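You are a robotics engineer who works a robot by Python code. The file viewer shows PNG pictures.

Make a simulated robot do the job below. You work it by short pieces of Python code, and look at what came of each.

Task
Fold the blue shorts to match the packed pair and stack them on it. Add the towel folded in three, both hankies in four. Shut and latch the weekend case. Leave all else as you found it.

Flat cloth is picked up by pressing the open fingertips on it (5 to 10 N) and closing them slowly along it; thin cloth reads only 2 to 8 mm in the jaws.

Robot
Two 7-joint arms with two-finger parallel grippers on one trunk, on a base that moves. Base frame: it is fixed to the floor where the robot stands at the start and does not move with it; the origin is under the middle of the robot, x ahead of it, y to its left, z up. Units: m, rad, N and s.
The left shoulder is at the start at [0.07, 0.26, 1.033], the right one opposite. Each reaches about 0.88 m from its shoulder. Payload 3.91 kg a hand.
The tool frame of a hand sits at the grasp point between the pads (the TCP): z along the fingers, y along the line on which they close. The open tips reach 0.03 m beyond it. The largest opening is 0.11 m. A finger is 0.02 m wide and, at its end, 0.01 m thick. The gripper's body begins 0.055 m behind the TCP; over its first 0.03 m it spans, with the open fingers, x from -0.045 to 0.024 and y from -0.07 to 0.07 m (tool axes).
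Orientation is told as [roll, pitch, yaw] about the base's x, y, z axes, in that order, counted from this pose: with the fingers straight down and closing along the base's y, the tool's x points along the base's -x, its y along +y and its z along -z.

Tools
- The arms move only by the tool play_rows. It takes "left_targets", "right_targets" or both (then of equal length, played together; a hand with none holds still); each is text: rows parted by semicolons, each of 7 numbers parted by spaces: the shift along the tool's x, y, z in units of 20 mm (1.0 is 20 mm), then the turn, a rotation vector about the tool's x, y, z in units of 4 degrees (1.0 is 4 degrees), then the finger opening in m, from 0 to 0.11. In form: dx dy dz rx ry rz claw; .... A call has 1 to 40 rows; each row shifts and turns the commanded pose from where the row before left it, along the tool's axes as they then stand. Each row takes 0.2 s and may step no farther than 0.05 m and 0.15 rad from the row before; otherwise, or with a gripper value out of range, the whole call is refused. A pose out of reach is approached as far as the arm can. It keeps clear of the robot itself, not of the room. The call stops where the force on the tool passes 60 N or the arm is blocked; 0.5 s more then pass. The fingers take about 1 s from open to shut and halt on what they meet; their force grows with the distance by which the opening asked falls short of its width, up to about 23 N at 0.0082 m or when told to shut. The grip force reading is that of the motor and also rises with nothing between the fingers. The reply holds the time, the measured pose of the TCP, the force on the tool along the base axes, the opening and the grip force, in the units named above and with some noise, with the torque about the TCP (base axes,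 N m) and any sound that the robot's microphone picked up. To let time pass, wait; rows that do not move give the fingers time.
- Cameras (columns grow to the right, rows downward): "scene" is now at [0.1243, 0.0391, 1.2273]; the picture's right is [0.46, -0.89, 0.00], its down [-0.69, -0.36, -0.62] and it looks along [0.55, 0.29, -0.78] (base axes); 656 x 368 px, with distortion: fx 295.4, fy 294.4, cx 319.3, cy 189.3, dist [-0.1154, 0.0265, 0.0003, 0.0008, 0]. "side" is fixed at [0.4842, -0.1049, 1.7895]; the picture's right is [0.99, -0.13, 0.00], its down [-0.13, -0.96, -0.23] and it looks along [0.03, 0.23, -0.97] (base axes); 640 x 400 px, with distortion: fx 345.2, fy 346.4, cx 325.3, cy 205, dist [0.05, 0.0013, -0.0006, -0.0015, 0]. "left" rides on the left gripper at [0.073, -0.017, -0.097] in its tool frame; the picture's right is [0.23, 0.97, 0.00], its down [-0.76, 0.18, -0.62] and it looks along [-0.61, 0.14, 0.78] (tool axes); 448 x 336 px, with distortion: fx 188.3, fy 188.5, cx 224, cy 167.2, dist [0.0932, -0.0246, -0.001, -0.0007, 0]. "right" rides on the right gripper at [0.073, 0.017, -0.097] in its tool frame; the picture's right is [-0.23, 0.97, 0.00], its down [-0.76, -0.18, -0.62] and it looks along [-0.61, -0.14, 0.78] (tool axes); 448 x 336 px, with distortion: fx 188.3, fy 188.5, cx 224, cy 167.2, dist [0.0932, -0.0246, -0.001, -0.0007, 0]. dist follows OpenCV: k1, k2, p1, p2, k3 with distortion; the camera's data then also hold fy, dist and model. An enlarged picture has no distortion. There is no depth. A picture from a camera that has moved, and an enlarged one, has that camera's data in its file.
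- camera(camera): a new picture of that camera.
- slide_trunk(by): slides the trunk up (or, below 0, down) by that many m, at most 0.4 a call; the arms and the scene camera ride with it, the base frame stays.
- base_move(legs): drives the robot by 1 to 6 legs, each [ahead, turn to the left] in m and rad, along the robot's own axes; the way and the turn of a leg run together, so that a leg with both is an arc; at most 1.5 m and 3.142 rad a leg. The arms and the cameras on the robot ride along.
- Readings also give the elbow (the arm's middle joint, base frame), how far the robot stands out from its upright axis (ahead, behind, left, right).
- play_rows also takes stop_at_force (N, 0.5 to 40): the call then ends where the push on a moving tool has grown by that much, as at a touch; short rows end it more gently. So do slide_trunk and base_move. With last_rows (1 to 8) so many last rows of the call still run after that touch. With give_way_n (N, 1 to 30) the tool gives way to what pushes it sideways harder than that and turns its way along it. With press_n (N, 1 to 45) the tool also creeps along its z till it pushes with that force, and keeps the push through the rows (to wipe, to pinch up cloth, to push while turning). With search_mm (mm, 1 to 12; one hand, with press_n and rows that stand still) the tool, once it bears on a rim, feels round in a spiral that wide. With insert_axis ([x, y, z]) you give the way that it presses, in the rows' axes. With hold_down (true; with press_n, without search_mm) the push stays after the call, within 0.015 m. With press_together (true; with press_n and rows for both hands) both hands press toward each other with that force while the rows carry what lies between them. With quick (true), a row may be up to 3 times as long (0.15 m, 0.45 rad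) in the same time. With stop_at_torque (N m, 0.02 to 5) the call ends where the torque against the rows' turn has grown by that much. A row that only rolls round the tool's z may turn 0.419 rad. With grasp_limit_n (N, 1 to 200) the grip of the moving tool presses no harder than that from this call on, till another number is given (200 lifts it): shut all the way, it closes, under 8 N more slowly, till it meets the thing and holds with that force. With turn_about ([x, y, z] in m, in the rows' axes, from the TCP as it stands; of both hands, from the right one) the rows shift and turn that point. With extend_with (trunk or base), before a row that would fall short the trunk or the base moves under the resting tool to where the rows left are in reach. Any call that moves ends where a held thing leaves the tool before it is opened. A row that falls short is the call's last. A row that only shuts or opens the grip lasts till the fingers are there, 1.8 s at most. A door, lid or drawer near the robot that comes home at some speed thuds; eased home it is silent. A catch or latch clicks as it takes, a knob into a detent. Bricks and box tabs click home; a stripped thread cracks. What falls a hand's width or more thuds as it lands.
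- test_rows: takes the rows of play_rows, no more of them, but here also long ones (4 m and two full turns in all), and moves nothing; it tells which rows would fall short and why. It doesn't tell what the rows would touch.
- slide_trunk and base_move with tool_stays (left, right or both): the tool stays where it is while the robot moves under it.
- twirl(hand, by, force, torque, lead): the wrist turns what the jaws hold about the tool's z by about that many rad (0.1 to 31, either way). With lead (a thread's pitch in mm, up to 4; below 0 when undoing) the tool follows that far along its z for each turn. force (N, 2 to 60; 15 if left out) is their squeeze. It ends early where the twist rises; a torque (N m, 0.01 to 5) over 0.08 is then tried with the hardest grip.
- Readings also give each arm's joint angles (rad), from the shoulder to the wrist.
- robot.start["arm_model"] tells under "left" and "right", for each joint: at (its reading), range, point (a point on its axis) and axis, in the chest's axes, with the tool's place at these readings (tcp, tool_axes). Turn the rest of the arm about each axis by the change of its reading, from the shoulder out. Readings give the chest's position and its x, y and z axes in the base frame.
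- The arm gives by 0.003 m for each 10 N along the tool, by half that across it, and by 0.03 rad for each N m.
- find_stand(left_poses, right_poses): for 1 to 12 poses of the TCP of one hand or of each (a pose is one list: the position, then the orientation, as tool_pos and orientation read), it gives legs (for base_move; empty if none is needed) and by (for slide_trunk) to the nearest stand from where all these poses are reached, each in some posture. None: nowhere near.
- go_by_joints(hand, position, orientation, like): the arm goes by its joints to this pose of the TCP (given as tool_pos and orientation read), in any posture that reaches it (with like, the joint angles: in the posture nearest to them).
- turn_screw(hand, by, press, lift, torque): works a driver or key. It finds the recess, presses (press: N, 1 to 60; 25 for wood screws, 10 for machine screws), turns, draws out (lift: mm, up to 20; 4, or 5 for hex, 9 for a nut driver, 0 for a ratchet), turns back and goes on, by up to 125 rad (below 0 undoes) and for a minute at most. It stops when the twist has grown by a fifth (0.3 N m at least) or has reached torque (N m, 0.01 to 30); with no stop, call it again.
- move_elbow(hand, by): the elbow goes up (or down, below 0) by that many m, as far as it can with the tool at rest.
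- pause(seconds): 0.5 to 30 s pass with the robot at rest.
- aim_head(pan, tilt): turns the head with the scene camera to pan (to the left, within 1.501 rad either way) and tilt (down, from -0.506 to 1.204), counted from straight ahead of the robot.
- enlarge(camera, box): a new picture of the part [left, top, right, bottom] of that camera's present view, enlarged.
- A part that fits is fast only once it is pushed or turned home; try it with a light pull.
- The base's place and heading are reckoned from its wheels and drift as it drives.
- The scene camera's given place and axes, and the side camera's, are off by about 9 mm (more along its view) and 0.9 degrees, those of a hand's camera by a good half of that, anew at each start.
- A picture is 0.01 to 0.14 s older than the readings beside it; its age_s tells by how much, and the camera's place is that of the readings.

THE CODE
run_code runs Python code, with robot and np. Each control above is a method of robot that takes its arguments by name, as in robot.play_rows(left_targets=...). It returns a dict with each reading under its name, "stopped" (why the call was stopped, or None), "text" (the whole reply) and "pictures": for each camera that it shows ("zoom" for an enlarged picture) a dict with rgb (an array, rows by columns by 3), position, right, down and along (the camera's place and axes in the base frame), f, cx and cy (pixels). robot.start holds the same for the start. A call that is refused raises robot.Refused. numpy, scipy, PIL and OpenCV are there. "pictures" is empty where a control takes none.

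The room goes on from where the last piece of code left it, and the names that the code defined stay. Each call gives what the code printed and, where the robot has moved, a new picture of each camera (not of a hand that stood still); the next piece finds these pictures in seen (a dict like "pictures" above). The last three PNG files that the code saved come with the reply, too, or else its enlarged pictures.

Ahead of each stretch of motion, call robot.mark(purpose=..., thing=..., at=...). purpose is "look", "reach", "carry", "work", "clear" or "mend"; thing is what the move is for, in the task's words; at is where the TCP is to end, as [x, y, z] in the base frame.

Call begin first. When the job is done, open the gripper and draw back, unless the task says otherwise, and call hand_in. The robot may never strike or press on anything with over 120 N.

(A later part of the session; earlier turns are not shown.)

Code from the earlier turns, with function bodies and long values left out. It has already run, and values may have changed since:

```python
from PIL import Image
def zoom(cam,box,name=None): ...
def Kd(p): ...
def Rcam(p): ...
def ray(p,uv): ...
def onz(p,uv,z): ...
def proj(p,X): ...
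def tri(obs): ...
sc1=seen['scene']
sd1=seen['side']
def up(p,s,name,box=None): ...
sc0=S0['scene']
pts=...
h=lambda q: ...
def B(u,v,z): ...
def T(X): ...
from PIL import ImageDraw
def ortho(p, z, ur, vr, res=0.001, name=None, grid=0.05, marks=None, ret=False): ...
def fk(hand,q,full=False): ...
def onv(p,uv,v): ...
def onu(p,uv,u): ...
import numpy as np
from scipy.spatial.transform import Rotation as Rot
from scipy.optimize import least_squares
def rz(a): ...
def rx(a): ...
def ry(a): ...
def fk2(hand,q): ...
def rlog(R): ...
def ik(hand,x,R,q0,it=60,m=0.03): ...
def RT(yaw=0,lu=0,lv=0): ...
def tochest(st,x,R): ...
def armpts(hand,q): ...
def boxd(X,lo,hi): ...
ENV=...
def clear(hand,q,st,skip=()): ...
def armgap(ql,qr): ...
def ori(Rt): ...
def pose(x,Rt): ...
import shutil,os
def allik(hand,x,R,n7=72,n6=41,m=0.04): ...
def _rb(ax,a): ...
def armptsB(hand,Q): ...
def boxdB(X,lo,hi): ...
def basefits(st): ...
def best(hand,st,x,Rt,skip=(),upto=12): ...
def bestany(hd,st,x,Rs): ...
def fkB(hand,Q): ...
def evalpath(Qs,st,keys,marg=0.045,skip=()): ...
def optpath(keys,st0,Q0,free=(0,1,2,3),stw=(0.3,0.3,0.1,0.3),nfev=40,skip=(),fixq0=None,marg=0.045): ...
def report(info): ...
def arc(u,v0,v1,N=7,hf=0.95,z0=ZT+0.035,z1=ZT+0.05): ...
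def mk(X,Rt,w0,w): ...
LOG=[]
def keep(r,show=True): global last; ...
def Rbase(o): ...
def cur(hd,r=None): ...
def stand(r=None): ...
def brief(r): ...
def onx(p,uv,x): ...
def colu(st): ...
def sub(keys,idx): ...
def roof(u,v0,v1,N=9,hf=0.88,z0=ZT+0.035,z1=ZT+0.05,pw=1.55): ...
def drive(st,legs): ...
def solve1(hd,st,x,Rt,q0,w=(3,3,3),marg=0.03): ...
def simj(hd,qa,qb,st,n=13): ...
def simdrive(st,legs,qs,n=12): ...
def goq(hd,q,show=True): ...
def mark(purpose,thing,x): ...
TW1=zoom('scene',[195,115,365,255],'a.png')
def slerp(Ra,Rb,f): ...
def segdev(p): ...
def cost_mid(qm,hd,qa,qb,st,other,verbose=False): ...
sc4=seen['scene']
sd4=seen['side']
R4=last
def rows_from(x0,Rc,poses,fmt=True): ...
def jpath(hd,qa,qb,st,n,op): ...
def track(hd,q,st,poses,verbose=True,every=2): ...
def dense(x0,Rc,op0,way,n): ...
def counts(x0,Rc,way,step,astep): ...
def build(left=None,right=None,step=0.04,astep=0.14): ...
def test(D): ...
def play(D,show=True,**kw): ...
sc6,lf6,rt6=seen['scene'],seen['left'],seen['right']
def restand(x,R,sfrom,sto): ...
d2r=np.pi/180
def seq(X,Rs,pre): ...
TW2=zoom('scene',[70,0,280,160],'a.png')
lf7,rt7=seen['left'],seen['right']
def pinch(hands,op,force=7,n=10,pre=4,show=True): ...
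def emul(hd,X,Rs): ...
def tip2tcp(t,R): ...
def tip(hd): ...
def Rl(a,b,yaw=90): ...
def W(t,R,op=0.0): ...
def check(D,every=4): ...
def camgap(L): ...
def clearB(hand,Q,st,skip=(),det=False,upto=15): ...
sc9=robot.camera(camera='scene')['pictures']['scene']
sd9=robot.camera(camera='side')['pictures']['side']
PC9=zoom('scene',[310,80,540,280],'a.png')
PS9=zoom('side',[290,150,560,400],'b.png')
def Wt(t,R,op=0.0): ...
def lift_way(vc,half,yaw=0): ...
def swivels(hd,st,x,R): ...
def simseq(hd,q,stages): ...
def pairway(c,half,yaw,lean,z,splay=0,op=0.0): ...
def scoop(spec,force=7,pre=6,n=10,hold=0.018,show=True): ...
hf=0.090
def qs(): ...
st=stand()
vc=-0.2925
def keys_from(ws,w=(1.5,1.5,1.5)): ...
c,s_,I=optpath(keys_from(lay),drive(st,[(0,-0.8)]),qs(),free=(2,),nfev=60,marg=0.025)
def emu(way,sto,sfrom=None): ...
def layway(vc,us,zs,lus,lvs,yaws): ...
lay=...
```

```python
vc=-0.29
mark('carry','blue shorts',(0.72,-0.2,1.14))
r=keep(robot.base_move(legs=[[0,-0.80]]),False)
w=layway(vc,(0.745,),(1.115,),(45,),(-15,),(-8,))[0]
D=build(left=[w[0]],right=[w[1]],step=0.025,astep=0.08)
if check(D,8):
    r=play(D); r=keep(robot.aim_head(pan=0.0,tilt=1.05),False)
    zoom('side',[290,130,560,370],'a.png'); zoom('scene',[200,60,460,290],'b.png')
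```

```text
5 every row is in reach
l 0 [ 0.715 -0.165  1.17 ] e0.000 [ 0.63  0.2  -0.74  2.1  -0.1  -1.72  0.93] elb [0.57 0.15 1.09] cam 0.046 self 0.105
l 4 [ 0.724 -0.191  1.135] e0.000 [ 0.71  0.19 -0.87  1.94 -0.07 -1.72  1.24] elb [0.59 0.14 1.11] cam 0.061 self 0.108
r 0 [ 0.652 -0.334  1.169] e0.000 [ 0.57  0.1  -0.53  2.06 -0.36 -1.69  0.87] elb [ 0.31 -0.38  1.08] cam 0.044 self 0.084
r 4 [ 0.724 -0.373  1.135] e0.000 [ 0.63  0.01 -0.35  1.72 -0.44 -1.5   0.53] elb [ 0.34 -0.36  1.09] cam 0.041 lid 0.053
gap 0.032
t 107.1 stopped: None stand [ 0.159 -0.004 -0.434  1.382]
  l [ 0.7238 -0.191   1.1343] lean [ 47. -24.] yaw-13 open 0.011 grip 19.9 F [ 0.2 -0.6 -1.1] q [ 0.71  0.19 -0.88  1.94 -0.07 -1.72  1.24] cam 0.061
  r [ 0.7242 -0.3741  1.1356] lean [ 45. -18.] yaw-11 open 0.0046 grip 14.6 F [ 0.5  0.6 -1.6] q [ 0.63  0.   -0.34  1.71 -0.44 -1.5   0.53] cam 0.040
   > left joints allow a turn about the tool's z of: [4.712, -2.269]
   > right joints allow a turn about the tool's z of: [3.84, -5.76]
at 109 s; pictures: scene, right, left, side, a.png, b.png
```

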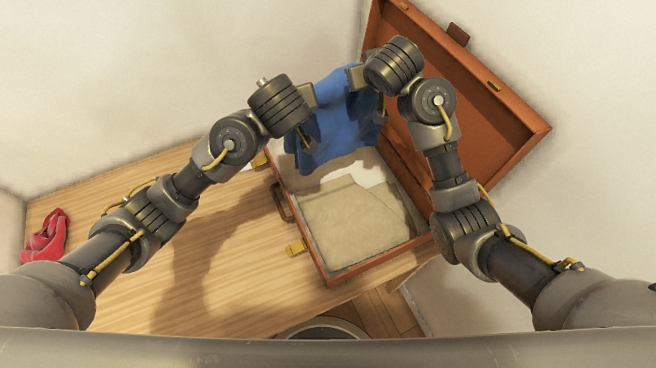

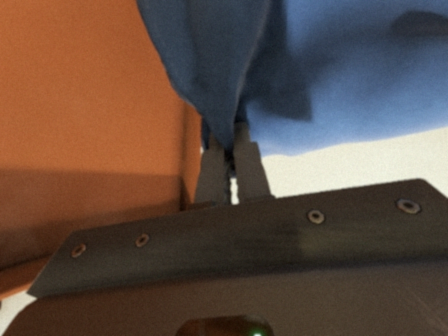

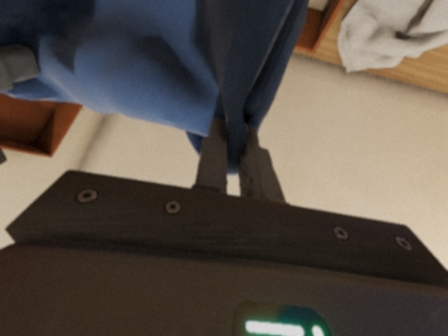

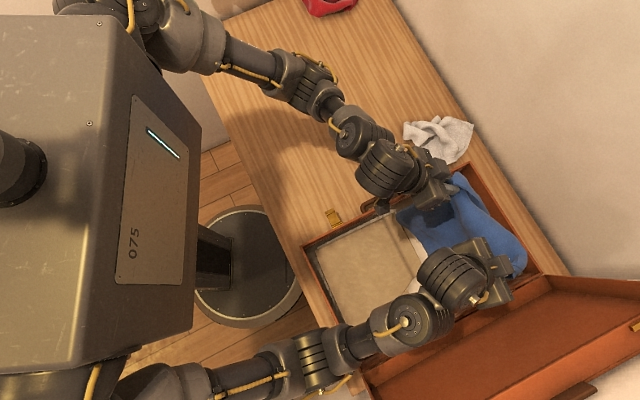

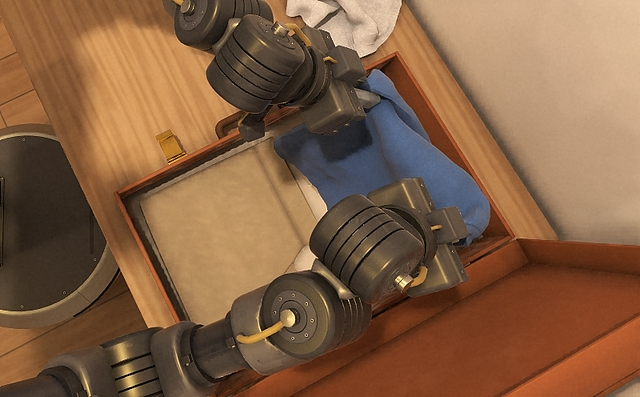

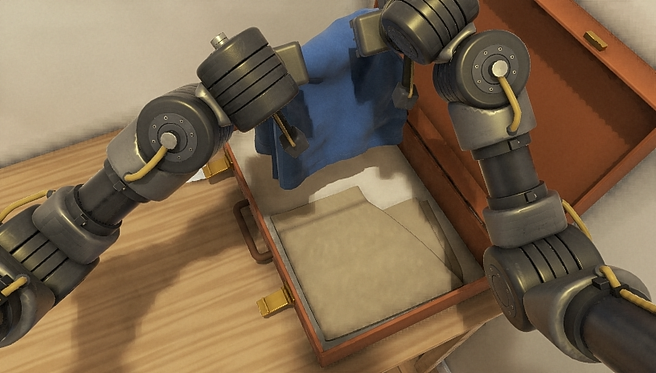

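```python
lay=layway(vc,(0.735,0.645,0.55,0.453),(1.065,0.985,0.90,0.832),(40,32,24,16),(-15,-12,-9,-7),(-8,-6,-4,-2))
D=build(left=[w[0] for w in lay],right=[w[1] for w in lay],step=0.022,astep=0.08)
if check(D,10):
    mark('carry','blue shorts',D['left'][-1][0]); r=play(D)
    ps=zoom('side',[290,170,520,370],'a.png'); zoom('scene',[240,120,440,300],'b.png')
```

```text
21 every row is in reach
l 0 [ 0.721 -0.191  1.118] e0.000 [ 0.68  0.18 -0.87  1.92 -0.06 -1.7   1.23] elb [0.58 0.14 1.1 ] cam 0.062 self 0.105
l 10 [ 0.599 -0.193  0.982] e0.000 [ 0.48  0.15 -1.07  1.88 -0.01 -1.68  1.43] elb [0.51 0.15 1.05] cam 0.072 self 0.076
l 20 [ 0.445 -0.194  0.86 ] e0.000 [ 0.3   0.07 -1.3   1.71  0.06 -1.58  1.64] elb [0.44 0.15 1.02] case 0.021 self 0.045
r 0 [ 0.722 -0.374  1.12 ] e0.000 [ 0.62  0.01 -0.36  1.69 -0.44 -1.5   0.54] elb [ 0.34 -0.37  1.09] cam 0.041 lid 0.053
r 10 [ 0.599 -0.375  0.982] e0.000 [ 0.26  0.01 -0.18  1.84 -0.54 -1.55  0.4 ] elb [ 0.23 -0.32  1.02] cam 0.032 self 0.046
r 20 [ 0.445 -0.377  0.861] e0.000 [-0.09  0.02  0.01  1.9  -0.64 -1.5   0.24] elb [ 0.11 -0.27  1.  ] case 0.026 cam 0.030
gap 0.035
t 116.6 stopped: None stand [ 0.158 -0.003 -0.434  1.382]
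  l [ 0.4446 -0.1948  0.8611] lean [ 16. -12.] yaw-4 open 0.0109 grip 18.9 F [ 0.9 -0.4  0. ] q [ 0.3   0.07 -1.31  1.71  0.09 -1.58  1.62] case 0.022
  r [ 0.4452 -0.3776  0.8589] lean [16. -6.] yaw-3 open 0.0046 grip 14.6 F [ 1.4 -0.4  0.2] q [-0.09  0.03 -0.    1.9  -0.59 -1.49  0.21] case 0.024
   > left joints allow a turn about the tool's z of: [5.76, -2.443]
   > right joints allow a turn about the tool's z of: [4.538, -4.014]
at 117 s; pictures: scene, right, left, side, a.png, b.png
```

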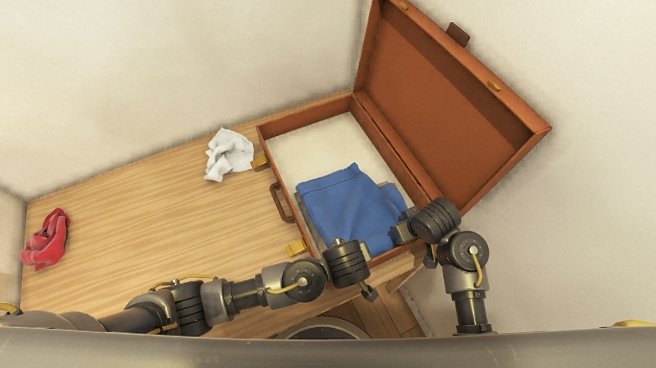

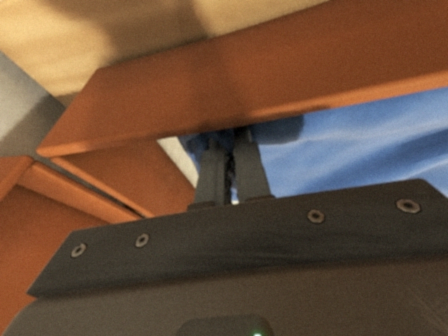

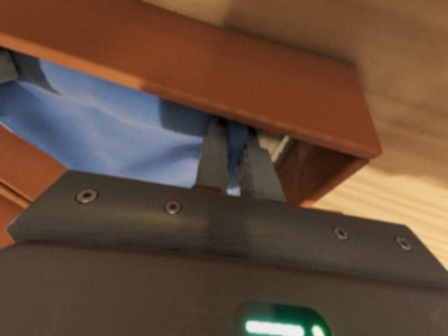

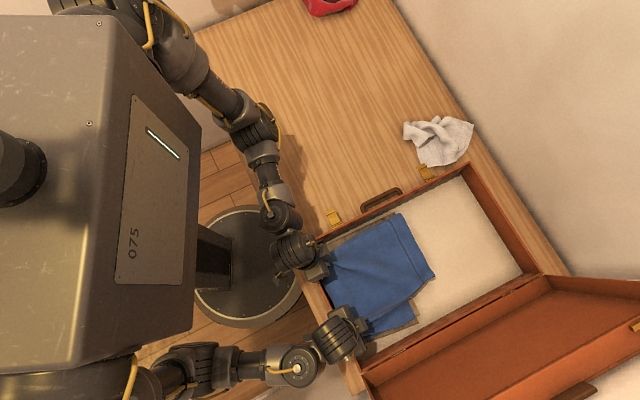

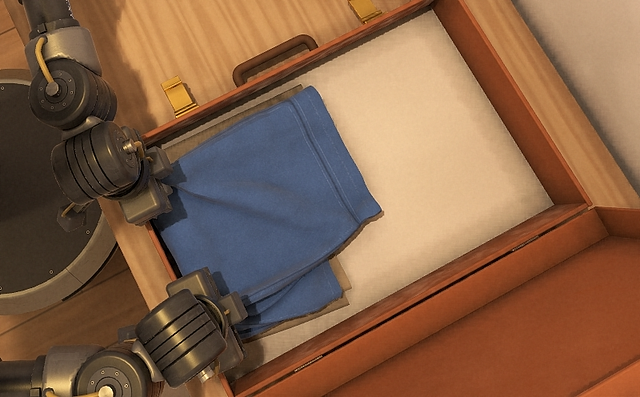

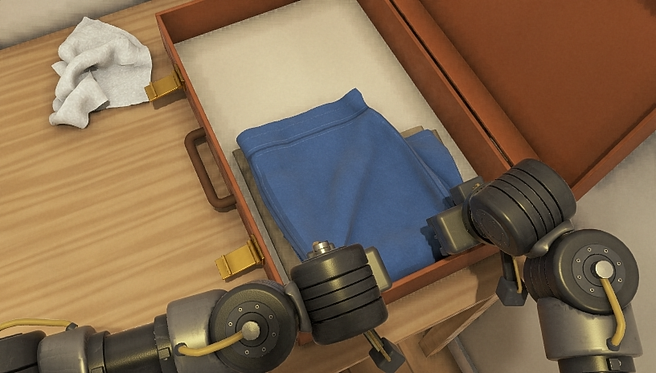

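```python
print(tip('left'),tip('right'))
RLr=Rl(16,-9,-2); RRr=Rl(16,-9,-2)
D=build(left=[W((0.452,-0.198,0.818),RLr)],right=[W((0.452,-0.379,0.818),RRr)],step=0.006)
r=play(D,stop_at_force=6)
tl,tr=tip('left'),tip('right')
L=[W(tl+[0,0.003,0],RLr,0.018),W(tl+[0,0.008,0],RLr,0.028),W(tl+[0,0.010,0],RLr,0.032),W(tl+[0,0.024,0.002],Rl(16,-6,-2),0.032),W(tl+[0.002,0.024,0.04],Rl(18,-6,-2),0.032),W((0.48,-0.165,0.92),Rl(26,-10,-2),0.032)]
Rr=[W(tr+[0,-0.004,0],RRr,0.014),W(tr+[0,-0.011,0],RRr,0.028),W(tr+[0,-0.013,0],RRr,0.032),W(tr+[0,-0.042,0.002],Rl(16,-18,-2),0.032),W(tr+[0.002,-0.042,0.04],Rl(18,-18,-2),0.032),W((0.46,-0.39,0.92),Rl(26,-14,-2),0.032)]
D=build(left=L,right=Rr,step=0.02,astep=0.08)
if check(D,3):
    mark('clear','blue shorts',D['left'][-1][0]); r=play(D)
    ps=zoom('side',[290,170,520,370],'a.png'); zoom('scene',[240,120,440,300],'b.png')
```

```text
[ 0.4529 -0.2005  0.8328] [ 0.4536 -0.3807  0.8303]
t 117.7 stopped: None stand [ 0.158 -0.003 -0.434  1.382]
  l [ 0.4437 -0.1935  0.8467] lean [16. -9.] yaw-3 open 0.011 grip 19.2 F [ 0.7 -0.7  0.8] q [ 0.3   0.05 -1.3   1.65  0.09 -1.57  1.62] case 0.009
  r [ 0.4437 -0.3743  0.8478] lean [16. -9.] yaw-3 open 0.0046 grip 14.2 F [ 1.2 -0.4  1.8] q [-0.07  0.19 -0.23  1.87 -0.49 -1.44  0.37] case 0.010
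   > left joints allow a turn about the tool's z of: [5.934, -2.443]
   > right joints allow a turn about the tool's z of: [4.014, -5.585]
11 every row is in reach
l 0 [ 0.444 -0.19   0.847] e0.000 [ 0.3   0.06 -1.31  1.66  0.09 -1.57  1.62] elb [0.44 0.15 1.02] case 0.010 self 0.043
l 3 [ 0.444 -0.177  0.848] e0.000 [ 0.29  0.08 -1.31  1.69  0.09 -1.61  1.62] elb [0.44 0.15 1.02] case 0.013 self 0.048
l 6 [ 0.445 -0.171  0.887] e0.000 [ 0.33  0.09 -1.34  1.8   0.09 -1.76  1.65] elb [0.45 0.15 1.03] self 0.050 case 0.052
l 9 [ 0.461 -0.163  0.932] e0.000 [ 0.45  0.14 -1.44  1.95  0.07 -1.85  1.76] elb [0.49 0.15 1.04] self 0.066 cam 0.078
l 10 [ 0.467 -0.16   0.947] e0.000 [ 0.49  0.15 -1.46  1.99  0.06 -1.88  1.8 ] elb [0.51 0.15 1.05] self 0.072 cam 0.078
r 0 [ 0.444 -0.378  0.848] e0.000 [-0.07  0.19 -0.21  1.87 -0.5  -1.44  0.36] elb [ 0.09 -0.33  1.01] case 0.011 cam 0.038
r 3 [ 0.444 -0.4    0.848] e0.000 [-0.02  0.32 -0.36  1.86 -0.41 -1.43  0.45] elb [ 0.09 -0.38  1.02] case 0.007 lid 0.029
r 6 [ 0.445 -0.412  0.886] e0.000 [ 0.01  0.39 -0.43  1.97 -0.36 -1.51  0.48] elb [ 0.08 -0.4   1.03] lid 0.023 cam 0.038
r 9 [ 0.446 -0.39   0.931] e0.000 [-0.08  0.26 -0.27  2.13 -0.38 -1.53  0.33] elb [ 0.08 -0.35  1.01] cam 0.031 lid 0.040
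r 10 [ 0.447 -0.383  0.946] e0.000 [-0.1   0.21 -0.22  2.18 -0.37 -1.54  0.26] elb [ 0.07 -0.33  1.01] cam 0.028 lid 0.046
gap 0.033
t 120.7 stopped: None stand [ 0.158 -0.004 -0.434  1.382]
  l [ 0.4663 -0.1603  0.9465] lean [ 26. -11.] yaw-4 open 0.0322 grip 0.0 F [-0.2 -0.3  0.1] q [ 0.47  0.15 -1.44  2.    0.02 -1.88  1.81] self 0.070
  r [ 0.4458 -0.3841  0.9447] lean [ 27. -15.] yaw-5 open 0.0322 grip 0.1 F [ 0.8 -0.3 -0.1] q [-0.11  0.2  -0.2   2.18 -0.41 -1.53  0.29] cam 0.029
   > left joints allow a turn about the tool's z of: [1.571, -1.396]
   > right joints allow a turn about the tool's z of: [3.142, -3.491]
at 121 s; pictures: scene, right, left, side, a.png, b.png
```

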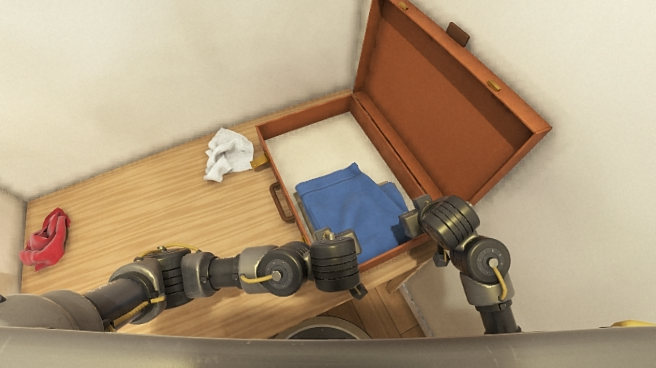

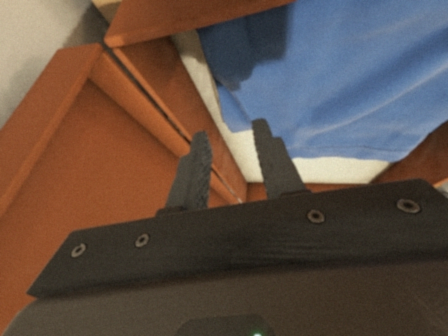

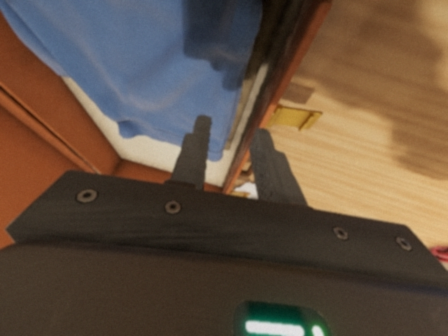

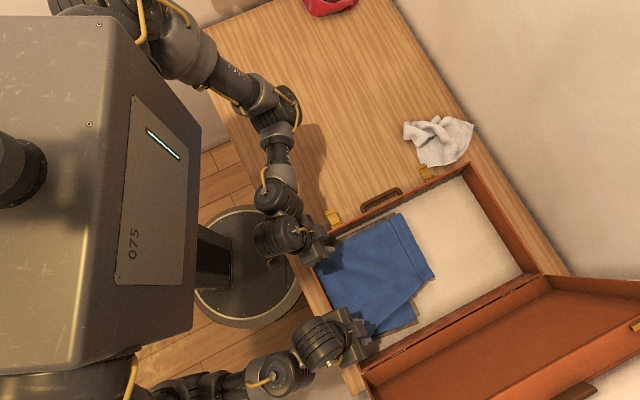

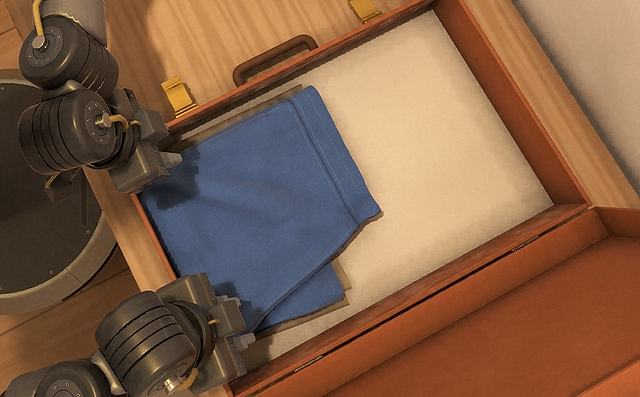

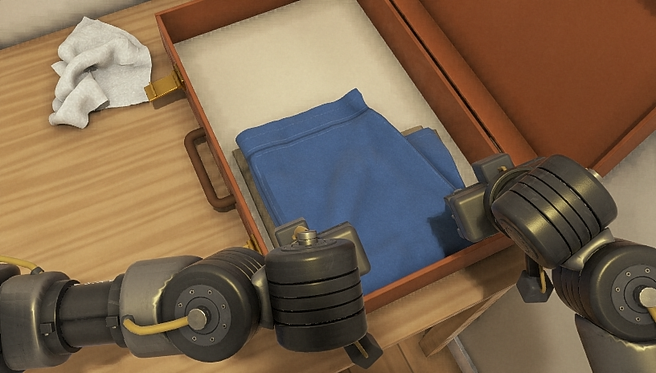

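```python
up(TW1,2,'a.png'); up(TW2,2,'b.png'); ortho(ps,0.81,(0.39,0.75),(-0.5,-0.1),0.0005,'c.png')
```

```text
at 121 s; pictures: a.png, b.png, c.png
```

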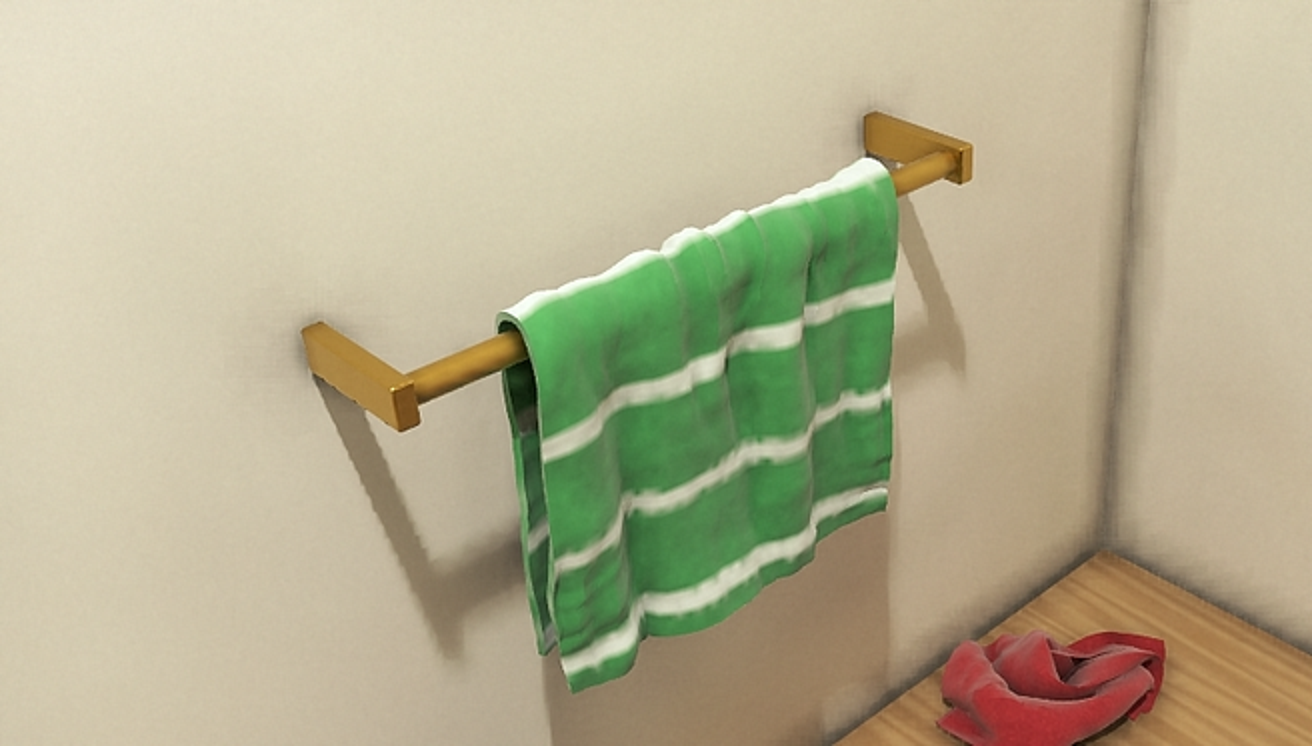

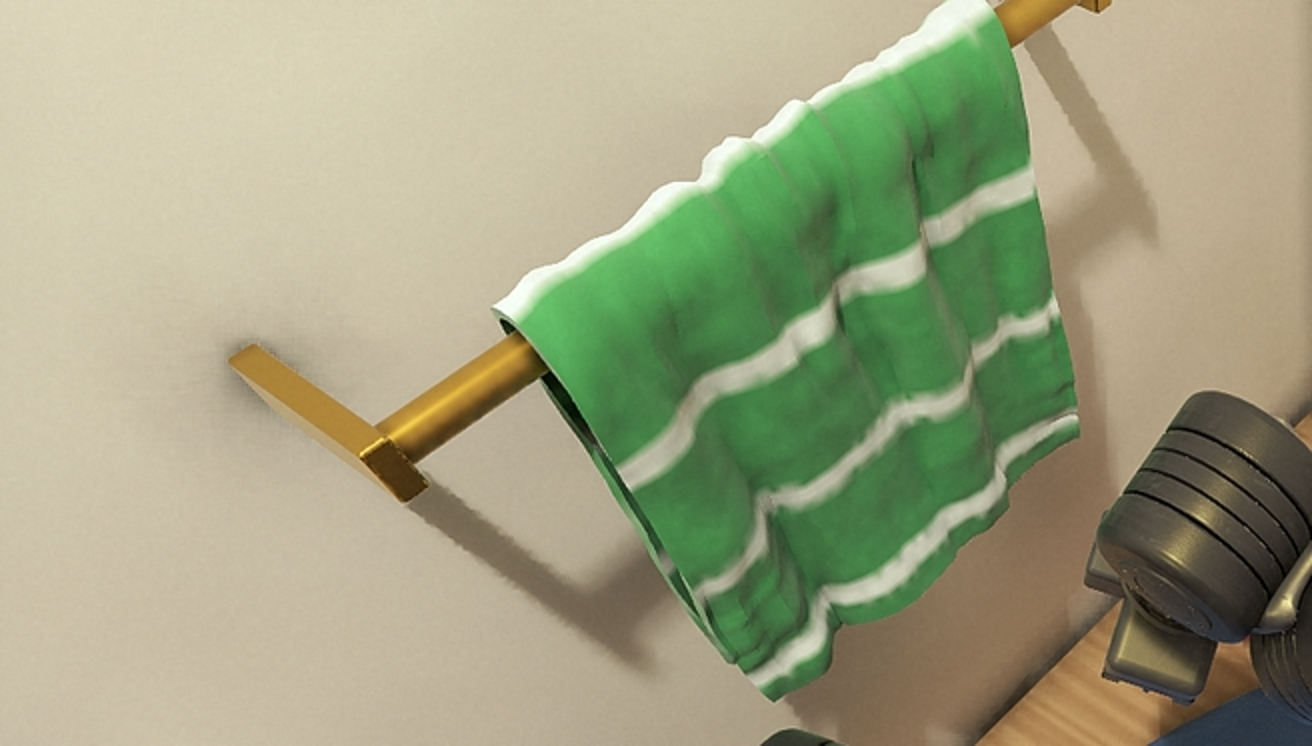

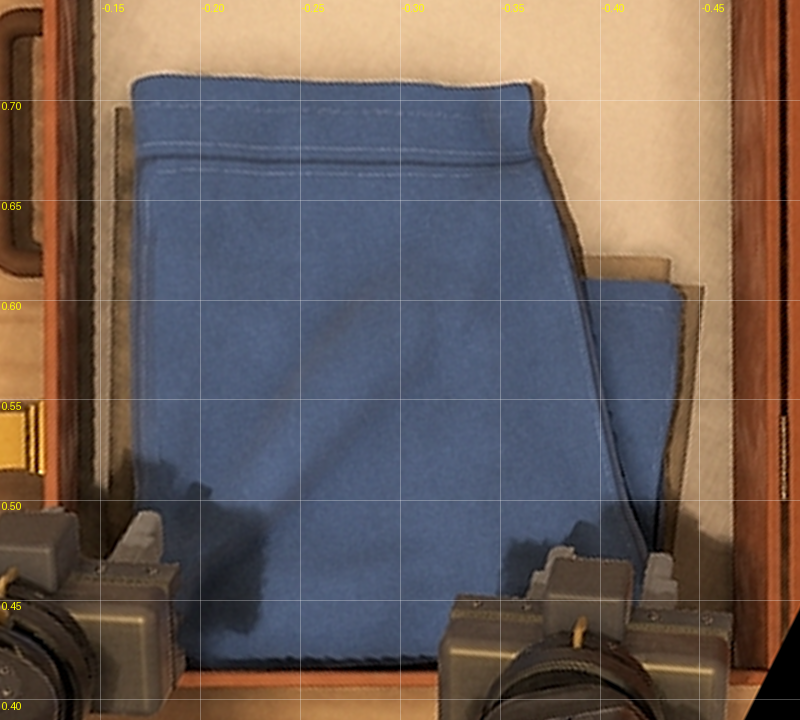

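```python
for k,a,b in [('bracket end top',(393,389),(360,453)),('bracket end bot',(402,431),(405,504)),('bracket wall top',(302,331),(228,361)),('front near corner',(571,693),(775,701)),('back near corner',(543,656),(733,663)),('front far corner',(886,511),(1080,437)),
 ('stripe1 near',(544,453),(624,478)),('stripe1 far',(893,291),(1033,180)),('stripe2 near',(555,569),(698,594)),('stripe2 far',(891,393),(1057,306)),('stripe3 near',(565,668),(754,680)),('hem bulge1',(630,668),(829,665)),('hem dip',(648,637),(840,626)),('hem mid',(812,560),(1006,512)),('top near',(499,317),(492,308)),('top far',(868,159),(960,0))]:
    X,e=tri([(TW1,h(a)),(TW2,h(b))]); print(k,T(X).round(3),np.round(e,4))
```

```text
bracket end top [0.378 0.586 1.276] [0.0026 0.0026]
bracket end bot [0.378 0.583 1.256] [0.0023 0.0023]
bracket wall top [0.376 0.658 1.277] [0.0024 0.0024]
front near corner [0.446 0.589 1.057] [0.0027 0.0027]
back near corner [0.446 0.613 1.069] [0.0034 0.0034]
front far corner [0.67  0.576 1.067] [0.0055 0.0055]
stripe1 near [0.444 0.581 1.215] [0.0035 0.0035]
stripe1 far [0.665 0.565 1.224] [0.005 0.005]
stripe2 near [0.443 0.585 1.144] [0.0036 0.0036]
stripe2 far [0.67  0.572 1.154] [0.0056 0.0056]
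stripe3 near [0.443 0.588 1.077] [0.0037 0.0037]
hem bulge1 [0.476 0.578 1.062] [0.0036 0.0036]
hem dip [0.495 0.586 1.068] [0.0043 0.0043]
hem mid [0.602 0.569 1.07 ] [0.0045 0.0045]
top near [0.446 0.607 1.277] [0.0034 0.0034]
top far [0.641 0.559 1.31 ] [0.0032 0.0032]
at 121 s; pictures: none, as the robot has not moved
```

```python
import glob
fs=sorted(glob.glob('*.png'),key=os.path.getmtime); print(len(fs),fs[:12],fs[-12:])
im=Image.open([f for f in fs if 'scene' in f][-1]); print(im.info)
```

```text
6 ['z2.png', 'z3.png', 'z1.png', 'a.png', 'b.png', 'c.png'] ['z2.png', 'z3.png', 'z1.png', 'a.png', 'b.png', 'c.png']
Traceback (most recent call last):
  File "code76", line 4, in <module>
    im=Image.open([f for f in fs if 'scene' in f][-1]); print(im.info)
                  ~~~~~~~~~~~~~~~~~~~~~~~~~~~~~~~^^^^
IndexError: list index out of range
at 121 s; pictures: none, as the robot has not moved
```

```python
def cap(hd,r,d=0.045):
    q=np.array(r[hd+'_joint angles']); p,R,P,A=fk2(hd,q); Cx=np.array(r['chest axes']).T; c=np.array(r['chest position'])
    # shift so that the model's TCP meets the reading
    off=np.array(r[hd+'_tool_pos'])-(Cx@p+c); s=1 if hd=='left' else -1
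    return Cx@P[4]+c+off, Cx@(A[4]*s)
byt=lambda t:min(LOG,key=lambda r:abs(r['time']-t))
scN=robot.camera(camera='scene')['pictures']['scene']; sdN=robot.camera(camera='side')['pictures']['side']
CAL=[(scN,last),(sc6,byt(27.5)),(sc9,byt(81.9)),(sdN,last),(sd9,byt(81.9)),(sc1,robot.start),(sc4,R4),(sd4,R4)]
tiles=[];meta=[]
for i,(p,r) in enumerate(CAL):
    for hd in ('left','right'):
        P5,a=cap(hd,r); sg=np.sign(a@(p['position']-P5)); X=P5+sg*0.05*a
        if (X-p['position'])@p['along']<0.1: continue
        uv=proj(p,X); H,Wd=p['rgb'].shape[:2]
        if 5<uv[0]<Wd-5 and 5<uv[1]<H-5:
            x0,y0=int(round(uv[0]))-25,int(round(uv[1]))-25
            t=Image.fromarray(p['rgb']).crop((x0,y0,x0+50,y0+50)).resize((300,300),Image.BICUBIC); ImageDraw.Draw(t).text((3,3),'%d %d%s %d'%(len(meta),i,hd[0],sg),fill=(255,0,255))
            tiles.append(t); meta.append((i,hd,sg,x0,y0,uv))
sheet=Image.new('RGB',(1200,300*((len(tiles)+3)//4)))
for k,t in enumerate(tiles): sheet.paste(t,(300*(k%4),300*(k//4)))
sheet.save('a.png')
```

```text
at 121 s; pictures: a.png
```

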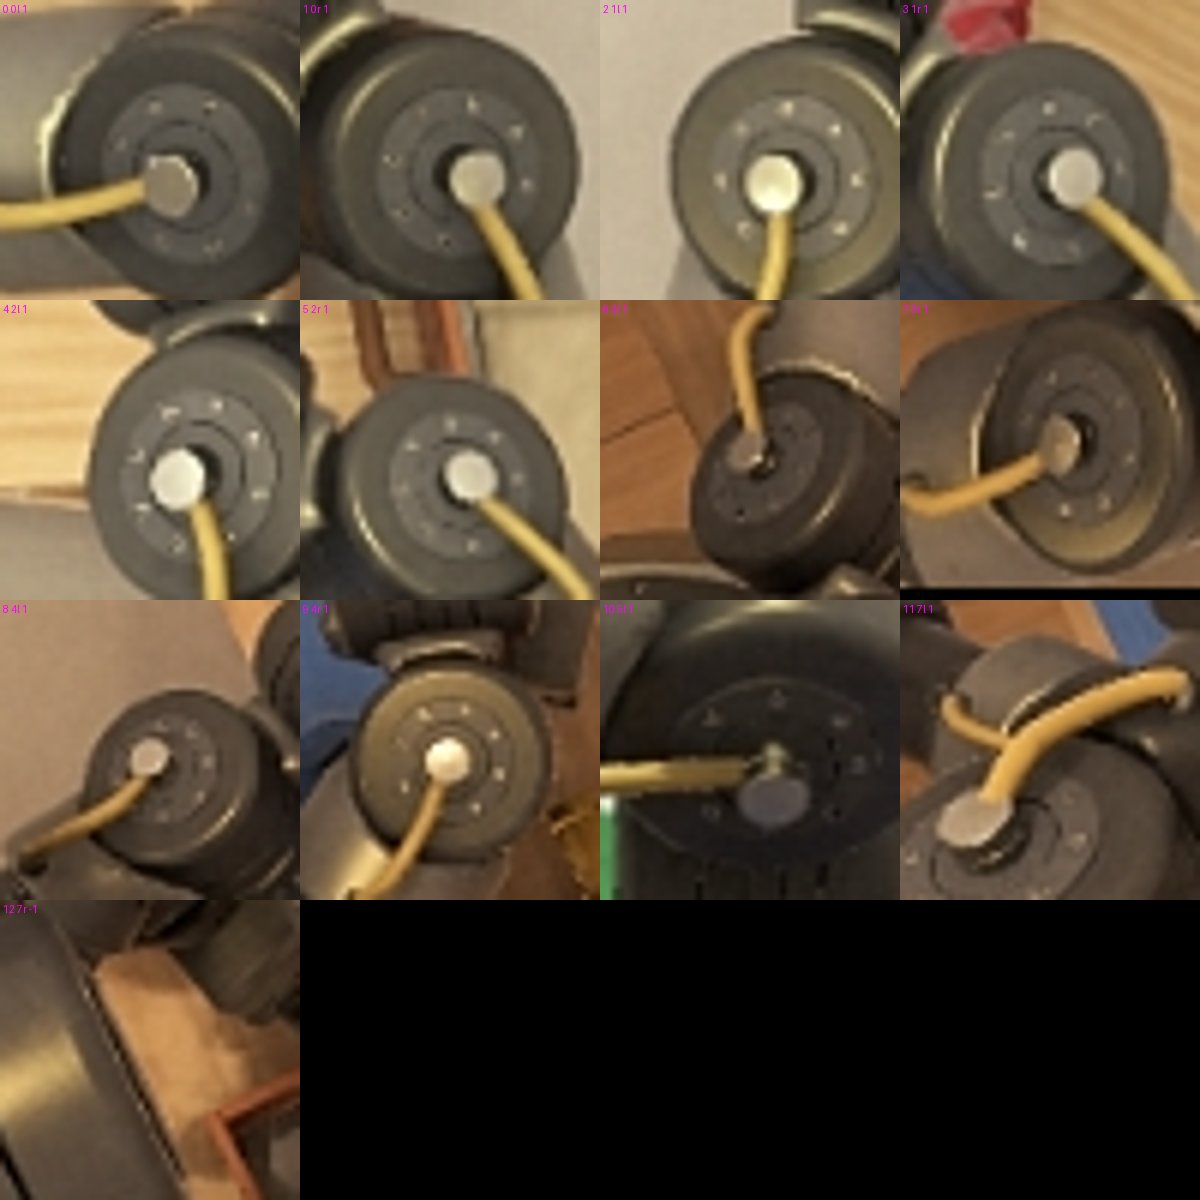

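```python
cen=[(170,186),(477,179),(773,182),(1076,178),(177,479),(469,475),(746,448),(1058,443),(149,757),(446,759),(774,801),(974,823)]
capobs=[]
for k,c_ in enumerate(cen):
    i,hd,sg,x0,y0,_=meta[k]; uv=np.array([x0+(c_[0]-300*(k%4)+.5)/6-.5,y0+(c_[1]-300*(k//4)+.5)/6-.5]); capobs.append((CAL[i][0],'side' if i in (3,4,7) else 'scene',cap(hd,CAL[i][1]),uv,{0:3,1:1,2:2,3:3,4:2,5:0,6:0,7:0}[i]))
def corr(p,c):
    q=dict(p); R=Rcam(p); R2=Rot.from_rotvec(c[3:]).as_matrix()@R
    q['position']=np.array(p['position'])+R.T@c[:3]; q['right'],q['down'],q['along']=R2; return q
# static points: list of (obs list (pic,kind,standidx,uv), z or None)
ST=[]
for a,b in [((393,389),(360,453)),((402,431),(405,504)),((302,331),(228,361)),((571,693),(775,701)),((543,656),(733,663)),((886,511),(1080,437)),((544,453),(624,478)),((893,291),(1033,180))]:
    ST.append(([(TW1,'scene',0,h(a)),(TW2,'scene',1,h(b))],None))
ST[3][0].append((sc1,'scene',0,h((492,252))))
ST.append(([(PC9,'scene',2,(160,52)),(PS9,'side',0,(395,18)),(sc1,'scene',0,h((1266,467))),(scN,'scene',3,(256,126))],None))
ST.append(([(PC9,'scene',2,(346,36)),(PS9,'side',0,(505,197)),(sc0,'scene',0,h((1080,130)))],None))
ST.append(([(PC9,'scene',2,(464,316)),(PS9,'side',0,(222,356)),(sc0,'scene',0,h((1291,470)))],None))
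for a,b in [((331,66),(477,196)),((301,175),(323,196)),((377,213),(313,276))]: ST.append(([(PC9,'scene',2,a),(PS9,'side',0,b)],None))
for k in ('hemLi','hemRi','hemRo','crotch','seam','hemLo'):
    ST.append(([(p,kd,0,h(q)) for p,kd,q in zip((sc0,sd1,sc1),('scene','side','scene'),pts[k]) if q],0.785))
ST.append(([(sc0,'scene',0,h((1303,582))),(sd1,'side',0,h((706,792)))],0.78))
X0=[tri([(o[0],o[3]) for o in ob])[0] for ob,_ in ST]
def odo(X,o,inv=False): 
    c=np.array([0.16,0.05,0]); return rz(o[2])@(X-c)+c+[o[0],o[1],0] if not inv else rz(-o[2])@(X-c-[o[0],o[1],0])+c
def resid(z):
    C={'scene':z[:6],'side':z[6:12]}; d=z[12]; O=np.vstack([np.zeros(3),z[13:22].reshape(3,3)]); Xs=z[22:].reshape(-1,3); r=[]
    for p,kd,(P5,a),uv,si in capobs:
        X=P5+d*a
        if kd=='side': X=odo(X,O[si],True)
        r+=list((proj(corr(p,C[kd]),X)-uv)/0.5)
    for (ob,zz),X in zip(ST,Xs):
        for p,kd,si,uv in ob:
            sc=p['f']/(295.4 if kd=='scene' else 345.2); r+=list((proj(corr(p,C[kd]),odo(X,O[si]))-uv)/(0.5*sc**0.7))
        if zz: r.append((X[2]-zz)/0.002)
    for kd in C: r+=list(C[kd][:3]/0.006)+list(C[kd][3:]/0.01)
    r+=list((O[1:]/[0.003,0.003,0.005]).ravel())
    return np.array(r)
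s=least_squares(resid,np.r_[np.zeros(12),0.055,np.zeros(9),np.ravel(X0)],loss='soft_l1',x_scale=0.01)
z=s.x; print(s.cost,len(s.fun)); print('scene',z[:6],'side',z[6:12],'d',z[12],'odo',z[13:22].reshape(3,3)); print(np.abs(s.fun).max(),s.fun[:24].round(1))
print(T(z[22:].reshape(-1,3)).round(3))
```

```text
72.06668037748575 154
scene [-0.003  -0.0082 -0.0021  0.0009  0.0048 -0.0031] side [ 0.0071 -0.009  -0.0017  0.0084  0.007  -0.005 ] d 0.053240814904040874 odo [[ 0.0019  0.0076  0.0066]
 [-0.0005 -0.0017  0.0046]
 [-0.002  -0.0031 -0.0037]]
22.003291915635657 [ -0.1  -0.1   0.   -0.3  -0.4   1.7  -0.6   0.9   0.   -0.3   1.3   0.5   0.5   0.3  -0.7   0.2  -0.4  -0.4   0.3   1.4  -0.4  -0.1  22.  -21. ]
[[ 0.382  0.604  1.273]
 [ 0.381  0.601  1.253]
 [ 0.381  0.682  1.273]
 [ 0.448  0.601  1.054]
 [ 0.45   0.629  1.062]
 [ 0.683  0.594  1.056]
 [ 0.45   0.6    1.21 ]
 [ 0.691  0.596  1.209]
 [ 0.942 -0.132  0.866]
 [ 0.935 -0.475  0.869]
 [ 0.413 -0.481  0.86 ]
 [ 0.93  -0.469  0.798]
 [ 0.693 -0.345  0.799]
 [ 0.61  -0.456  0.79 ]
 [ 0.374  0.329  0.784]
 [ 0.374  0.262  0.784]
 [ 0.378 -0.02   0.784]
 [ 0.56   0.295  0.784]
 [ 0.79   0.296  0.786]
 [ 0.377  0.612  0.784]
 [ 0.361 -0.537  0.775]]
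at 121 s; pictures: none, as the robot has not moved
```

```python
capobs=capobs[:11]
s=least_squares(resid,z,loss='soft_l1',x_scale=0.01); z=s.x
print(s.cost,len(s.fun)); print('scene',z[:6],'side',z[6:12],'d',z[12],'odo',z[13:22].reshape(3,3)); print(np.abs(s.fun).max(),s.fun[:22].round(1))
print(T(z[22:].reshape(-1,3)).round(3))
CC={'scene':z[:6].copy(),'side':z[6:12].copy(),'left':np.zeros(6),'right':np.zeros(6)}; CAPD=z[12]
PICS=[]
def shot(cam,name=None):
    p=corr(robot.camera(camera=cam)['pictures'][cam],CC[cam]); p['cam']=cam; p['t']=last['time']; PICS.append(p)
    if name: Image.fromarray(p['rgb']).save(name)
    return p
def zoom(cam,box,name=None):
    p=corr(robot.enlarge(camera=cam,box=[int(a) for a in box])['pictures']['zoom'],CC[cam]); p['cam']=cam; p['t']=last['time']; PICS.append(p)
    if name: Image.fromarray(p['rgb']).save(name)
    return p
# hand cameras: where the closed/open fingertips show against where they should
for nm,p,r_,hd in (('lf7',lf7,byt(29.9),'left'),('rt7',rt7,byt(29.9),'right')):
    x,R=cur(hd,r_); op=r_[hd+'_opening']
    print(nm,[proj(p,B(*(x+R@np.array([a,s_*(op/2+0.005),0.03])))).round(1) for s_ in (-1,1) for a in (0.01,-0.01)])
zl=zoom('left',[170,90,300,190],'a.png'); zr=zoom('right',[170,90,300,190],'b.png')
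for hd,p in (('left',zl),('right',zr)):
    x,R=cur(hd); op=last[hd+'_opening']; im=Image.fromarray(p['rgb']).resize((896,672),Image.BICUBIC) if p['rgb'].shape[1]==448 else Image.fromarray(p['rgb']); k=im.width/p['rgb'].shape[1]; dr=ImageDraw.Draw(im)
    for s_ in (-1,1):
        P=[proj(p,B(*(x+R@np.array([a,s_*(op/2+b),c])))) for a,b,c in [(0.01,0,0.0),(0.01,0,0.03),(0.01,0.01,0.03),(0.01,0.01,0.0)]]
        dr.line([tuple((q+.5)*k) for q in P],fill=(255,0,255))
    im.save('a.png' if hd=='left' else 'b.png')
```

```text
28.446438931187544 152
scene [-0.0028 -0.0066 -0.0025 -0.0023  0.0054 -0.0031] side [ 0.0014 -0.0028 -0.0024  0.0025  0.0016 -0.0033] d 0.05309798496891506 odo [[ 0.0017  0.007   0.0066]
 [ 0.0012 -0.      0.0032]
 [ 0.0001 -0.0011 -0.0052]]
2.9120838221831646 [ 0.  -0.4  0.1 -0.4 -0.1  1.5 -0.7  0.9  0.1 -0.3  1.3  0.6  0.6 -0.1 -0.4  0.2 -0.3 -0.7  0.6  0.8 -0.6 -0.1]
[[ 0.382  0.604  1.274]
 [ 0.381  0.601  1.253]
 [ 0.381  0.682  1.274]
 [ 0.449  0.602  1.055]
 [ 0.451  0.63   1.063]
 [ 0.684  0.595  1.057]
 [ 0.45   0.6    1.21 ]
 [ 0.691  0.597  1.21 ]
 [ 0.943 -0.132  0.866]
 [ 0.936 -0.475  0.87 ]
 [ 0.413 -0.481  0.86 ]
 [ 0.931 -0.47   0.798]
 [ 0.693 -0.346  0.799]
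 [ 0.61  -0.456  0.791]
 [ 0.374  0.329  0.785]
 [ 0.374  0.262  0.784]
 [ 0.377 -0.02   0.784]
 [ 0.56   0.296  0.785]
 [ 0.791  0.296  0.787]
 [ 0.377  0.612  0.784]
 [ 0.361 -0.537  0.774]]
lf7 [array([188.1, 120.8]), array([185.4, 144.2]), array([266.3, 137.5]), array([257.5, 158.2])]
rt7 [array([181.4, 139.4]), array([190.3, 159.9]), array([260.8, 122.5]), array([263.5, 145.6])]
at 121 s; pictures: a.png, b.png
```

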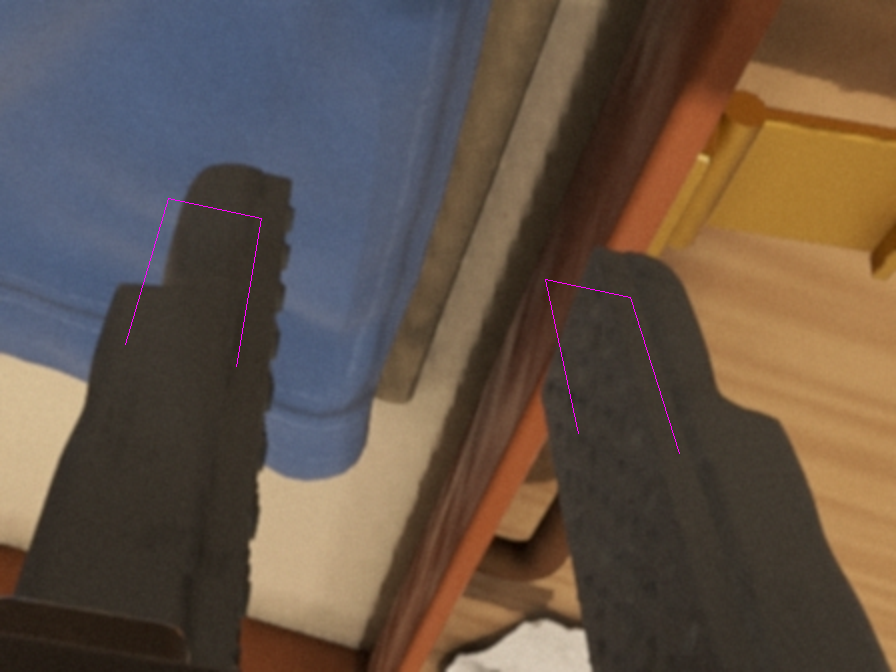

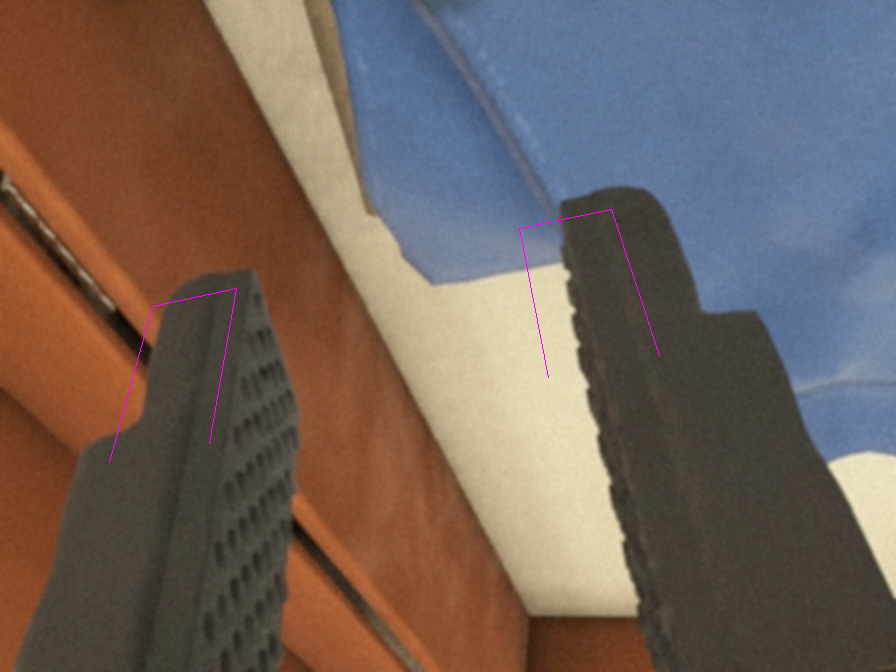

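```python
k=2*zl['f']; CC['left'][:3]=[-41*0.137/k,35*0.137/k,0]; k=2*zr['f']; CC['right'][:3]=[-30*0.137/k,22*0.137/k,0]; print(CC['left'],CC['right'])
ENV['towel']=([0.445,0.59,1.05],[0.70,0.64,1.285]); ENV['rail']=([0.378,0.598,1.25],[0.77,0.7,1.277]); ENV['wallL']=([-2,0.685,0],[2,2,3])
def Rax(zdir,ydir):
    z=np.array(zdir,float); z/=np.linalg.norm(z); y=np.array(ydir,float); y-=z*(y@z); y/=np.linalg.norm(y); return np.c_[np.cross(y,z),y,z]
def dirv(az,el): return np.array([np.cos(el*d2r)*np.cos(az*d2r),np.cos(el*d2r)*np.sin(az*d2r),np.sin(el*d2r)])
def feas(hd,st,t,R,skip=('towel',)):
    Q=allik(hd,*tochest(st,tip2tcp(t,R),R),n7=60,n6=31,m=0.1)
    if not len(Q): return None
    c=clearB(hd,Q,st,skip); c2=np.minimum(c,0.03)-0.01*np.abs(Q[:,4])-0.02*np.maximum(Q[:,1]-0.6,0); i=np.argmax(c2); return round(float(c[i]),3),Q[i].round(2)
print(last['trunk travel left (down, up)'])
for st_ in [(0.23,0.05,1.1,1.38),(0.23,0.05,1.1,1.25),(0.2,0.0,0.9,1.3)]:
  print(st_)
  for el in (0,20,35,50):
    for sg in (1,-1):
        z_=dirv(90,el); R=Rax(z_,sg*np.array([0,-np.sin(el*d2r),np.cos(el*d2r)]))
        print(' el',el,'sg',sg,'L',feas('left',st_,(0.47,0.61,1.075),R),'R',feas('right',st_,(0.665,0.605,1.075),R))
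```

```text
[-0.0044  0.0038  0.      0.      0.      0.    ] [-0.0032  0.0024  0.      0.      0.      0.    ]
[-0.892, 0.048]
(0.23, 0.05, 1.1, 1.38)
 el 0 sg 1 L None R (0.118, array([ 0.39,  0.41, -0.63,  1.61,  0.04, -0.17,  2.11]))
 el 0 sg -1 L None R (0.11, array([ 0.39,  0.41, -0.62,  1.61,  0.04, -0.17, -1.03]))
 el 20 sg 1 L None R (0.089, array([ 0.32,  0.22, -0.44,  1.33,  0.02,  0.39,  1.92]))
 el 20 sg -1 L None R (0.088, array([ 0.32,  0.21, -0.43,  1.33,  0.01,  0.39, -1.23]))
 el 35 sg 1 L None R (0.069, array([ 0.4 ,  0.09, -0.34,  1.01, -0.04,  0.85,  1.82]))
 el 35 sg -1 L None R (0.069, array([ 0.4 ,  0.09, -0.34,  1.01, -0.05,  0.85, -1.33]))
 el 50 sg 1 L None R (0.058, array([ 0.66, -0.04, -0.32,  0.35, -0.  ,  1.47,  1.82]))
 el 50 sg -1 L None R (0.077, array([ 0.66, -0.04, -0.31,  0.35, -0.01,  1.47, -1.33]))
(0.23, 0.05, 1.1, 1.25)
 el 0 sg 1 L None R (0.124, array([ 0.57,  0.51, -0.65,  1.87, -0.06, -0.5 ,  2.31]))
 el 0 sg -1 L None R (0.096, array([ 0.56,  0.51, -0.63,  1.87, -0.07, -0.5 , -0.84]))
 el 20 sg 1 L None R (0.104, array([ 0.39,  0.3 , -0.45,  1.69,  0.03,  0.  ,  2.02]))
 el 20 sg -1 L None R (0.103, array([ 0.39,  0.3 , -0.44,  1.69,  0.02,  0.  , -1.13]))
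 el 35 sg 1 L None R (0.084, array([ 0.39,  0.17, -0.37,  1.48,  0.02,  0.42,  1.92]))
 el 35 sg -1 L None R (0.083, array([ 0.38,  0.17, -0.36,  1.48,  0.01,  0.42, -1.23]))
 el 50 sg 1 L None R (0.067, array([ 0.46,  0.05, -0.27,  1.19, -0.06,  0.85,  1.82]))
 el 50 sg -1 L None R (0.067, array([ 0.46,  0.04, -0.26,  1.19, -0.07,  0.85, -1.33]))
(0.2, 0.0, 0.9, 1.3)
 el 0 sg 1 L None R (0.119, array([ 0.81,  0.24, -0.91,  1.32, -0.02, -0.17,  2.31]))
 el 0 sg -1 L None R (0.11, array([ 0.81,  0.24, -0.9 ,  1.32, -0.03, -0.17, -0.84]))
 el 20 sg 1 L (0.009, array([ 0.44, -0.25, -0.67,  1.24,  1.34,  0.23, -1.72])) R (0.087, array([ 0.67,  0.05, -0.64,  1.05, -0.  ,  0.35,  2.02]))
 el 20 sg -1 L (0.011, array([ 0.44, -0.25, -0.69,  1.24,  1.36,  0.22,  1.43])) R (0.087, array([ 0.67,  0.05, -0.64,  1.05, -0.01,  0.35, -1.13]))
 el 35 sg 1 L None R (0.079, array([ 0.75, -0.1 , -0.53,  0.63, -0.01,  0.87,  1.92]))
 el 35 sg -1 L (0.013, array([ 0.46, -0.3 , -0.51,  0.98,  1.29,  0.64,  1.62])) R (0.079, array([ 0.75, -0.1 , -0.52,  0.63, -0.01,  0.87, -1.23]))
 el 50 sg 1 L (0.024, array([ 0.65, -0.27,  0.45,  0.44, -1.29,  1.47,  2.8 ])) R None
 el 50 sg -1 L (0.055, array([ 0.65, -0.26,  0.44,  0.44, -1.29,  1.48, -0.34])) R None
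at 121 s; pictures: none, as the robot has not moved
```

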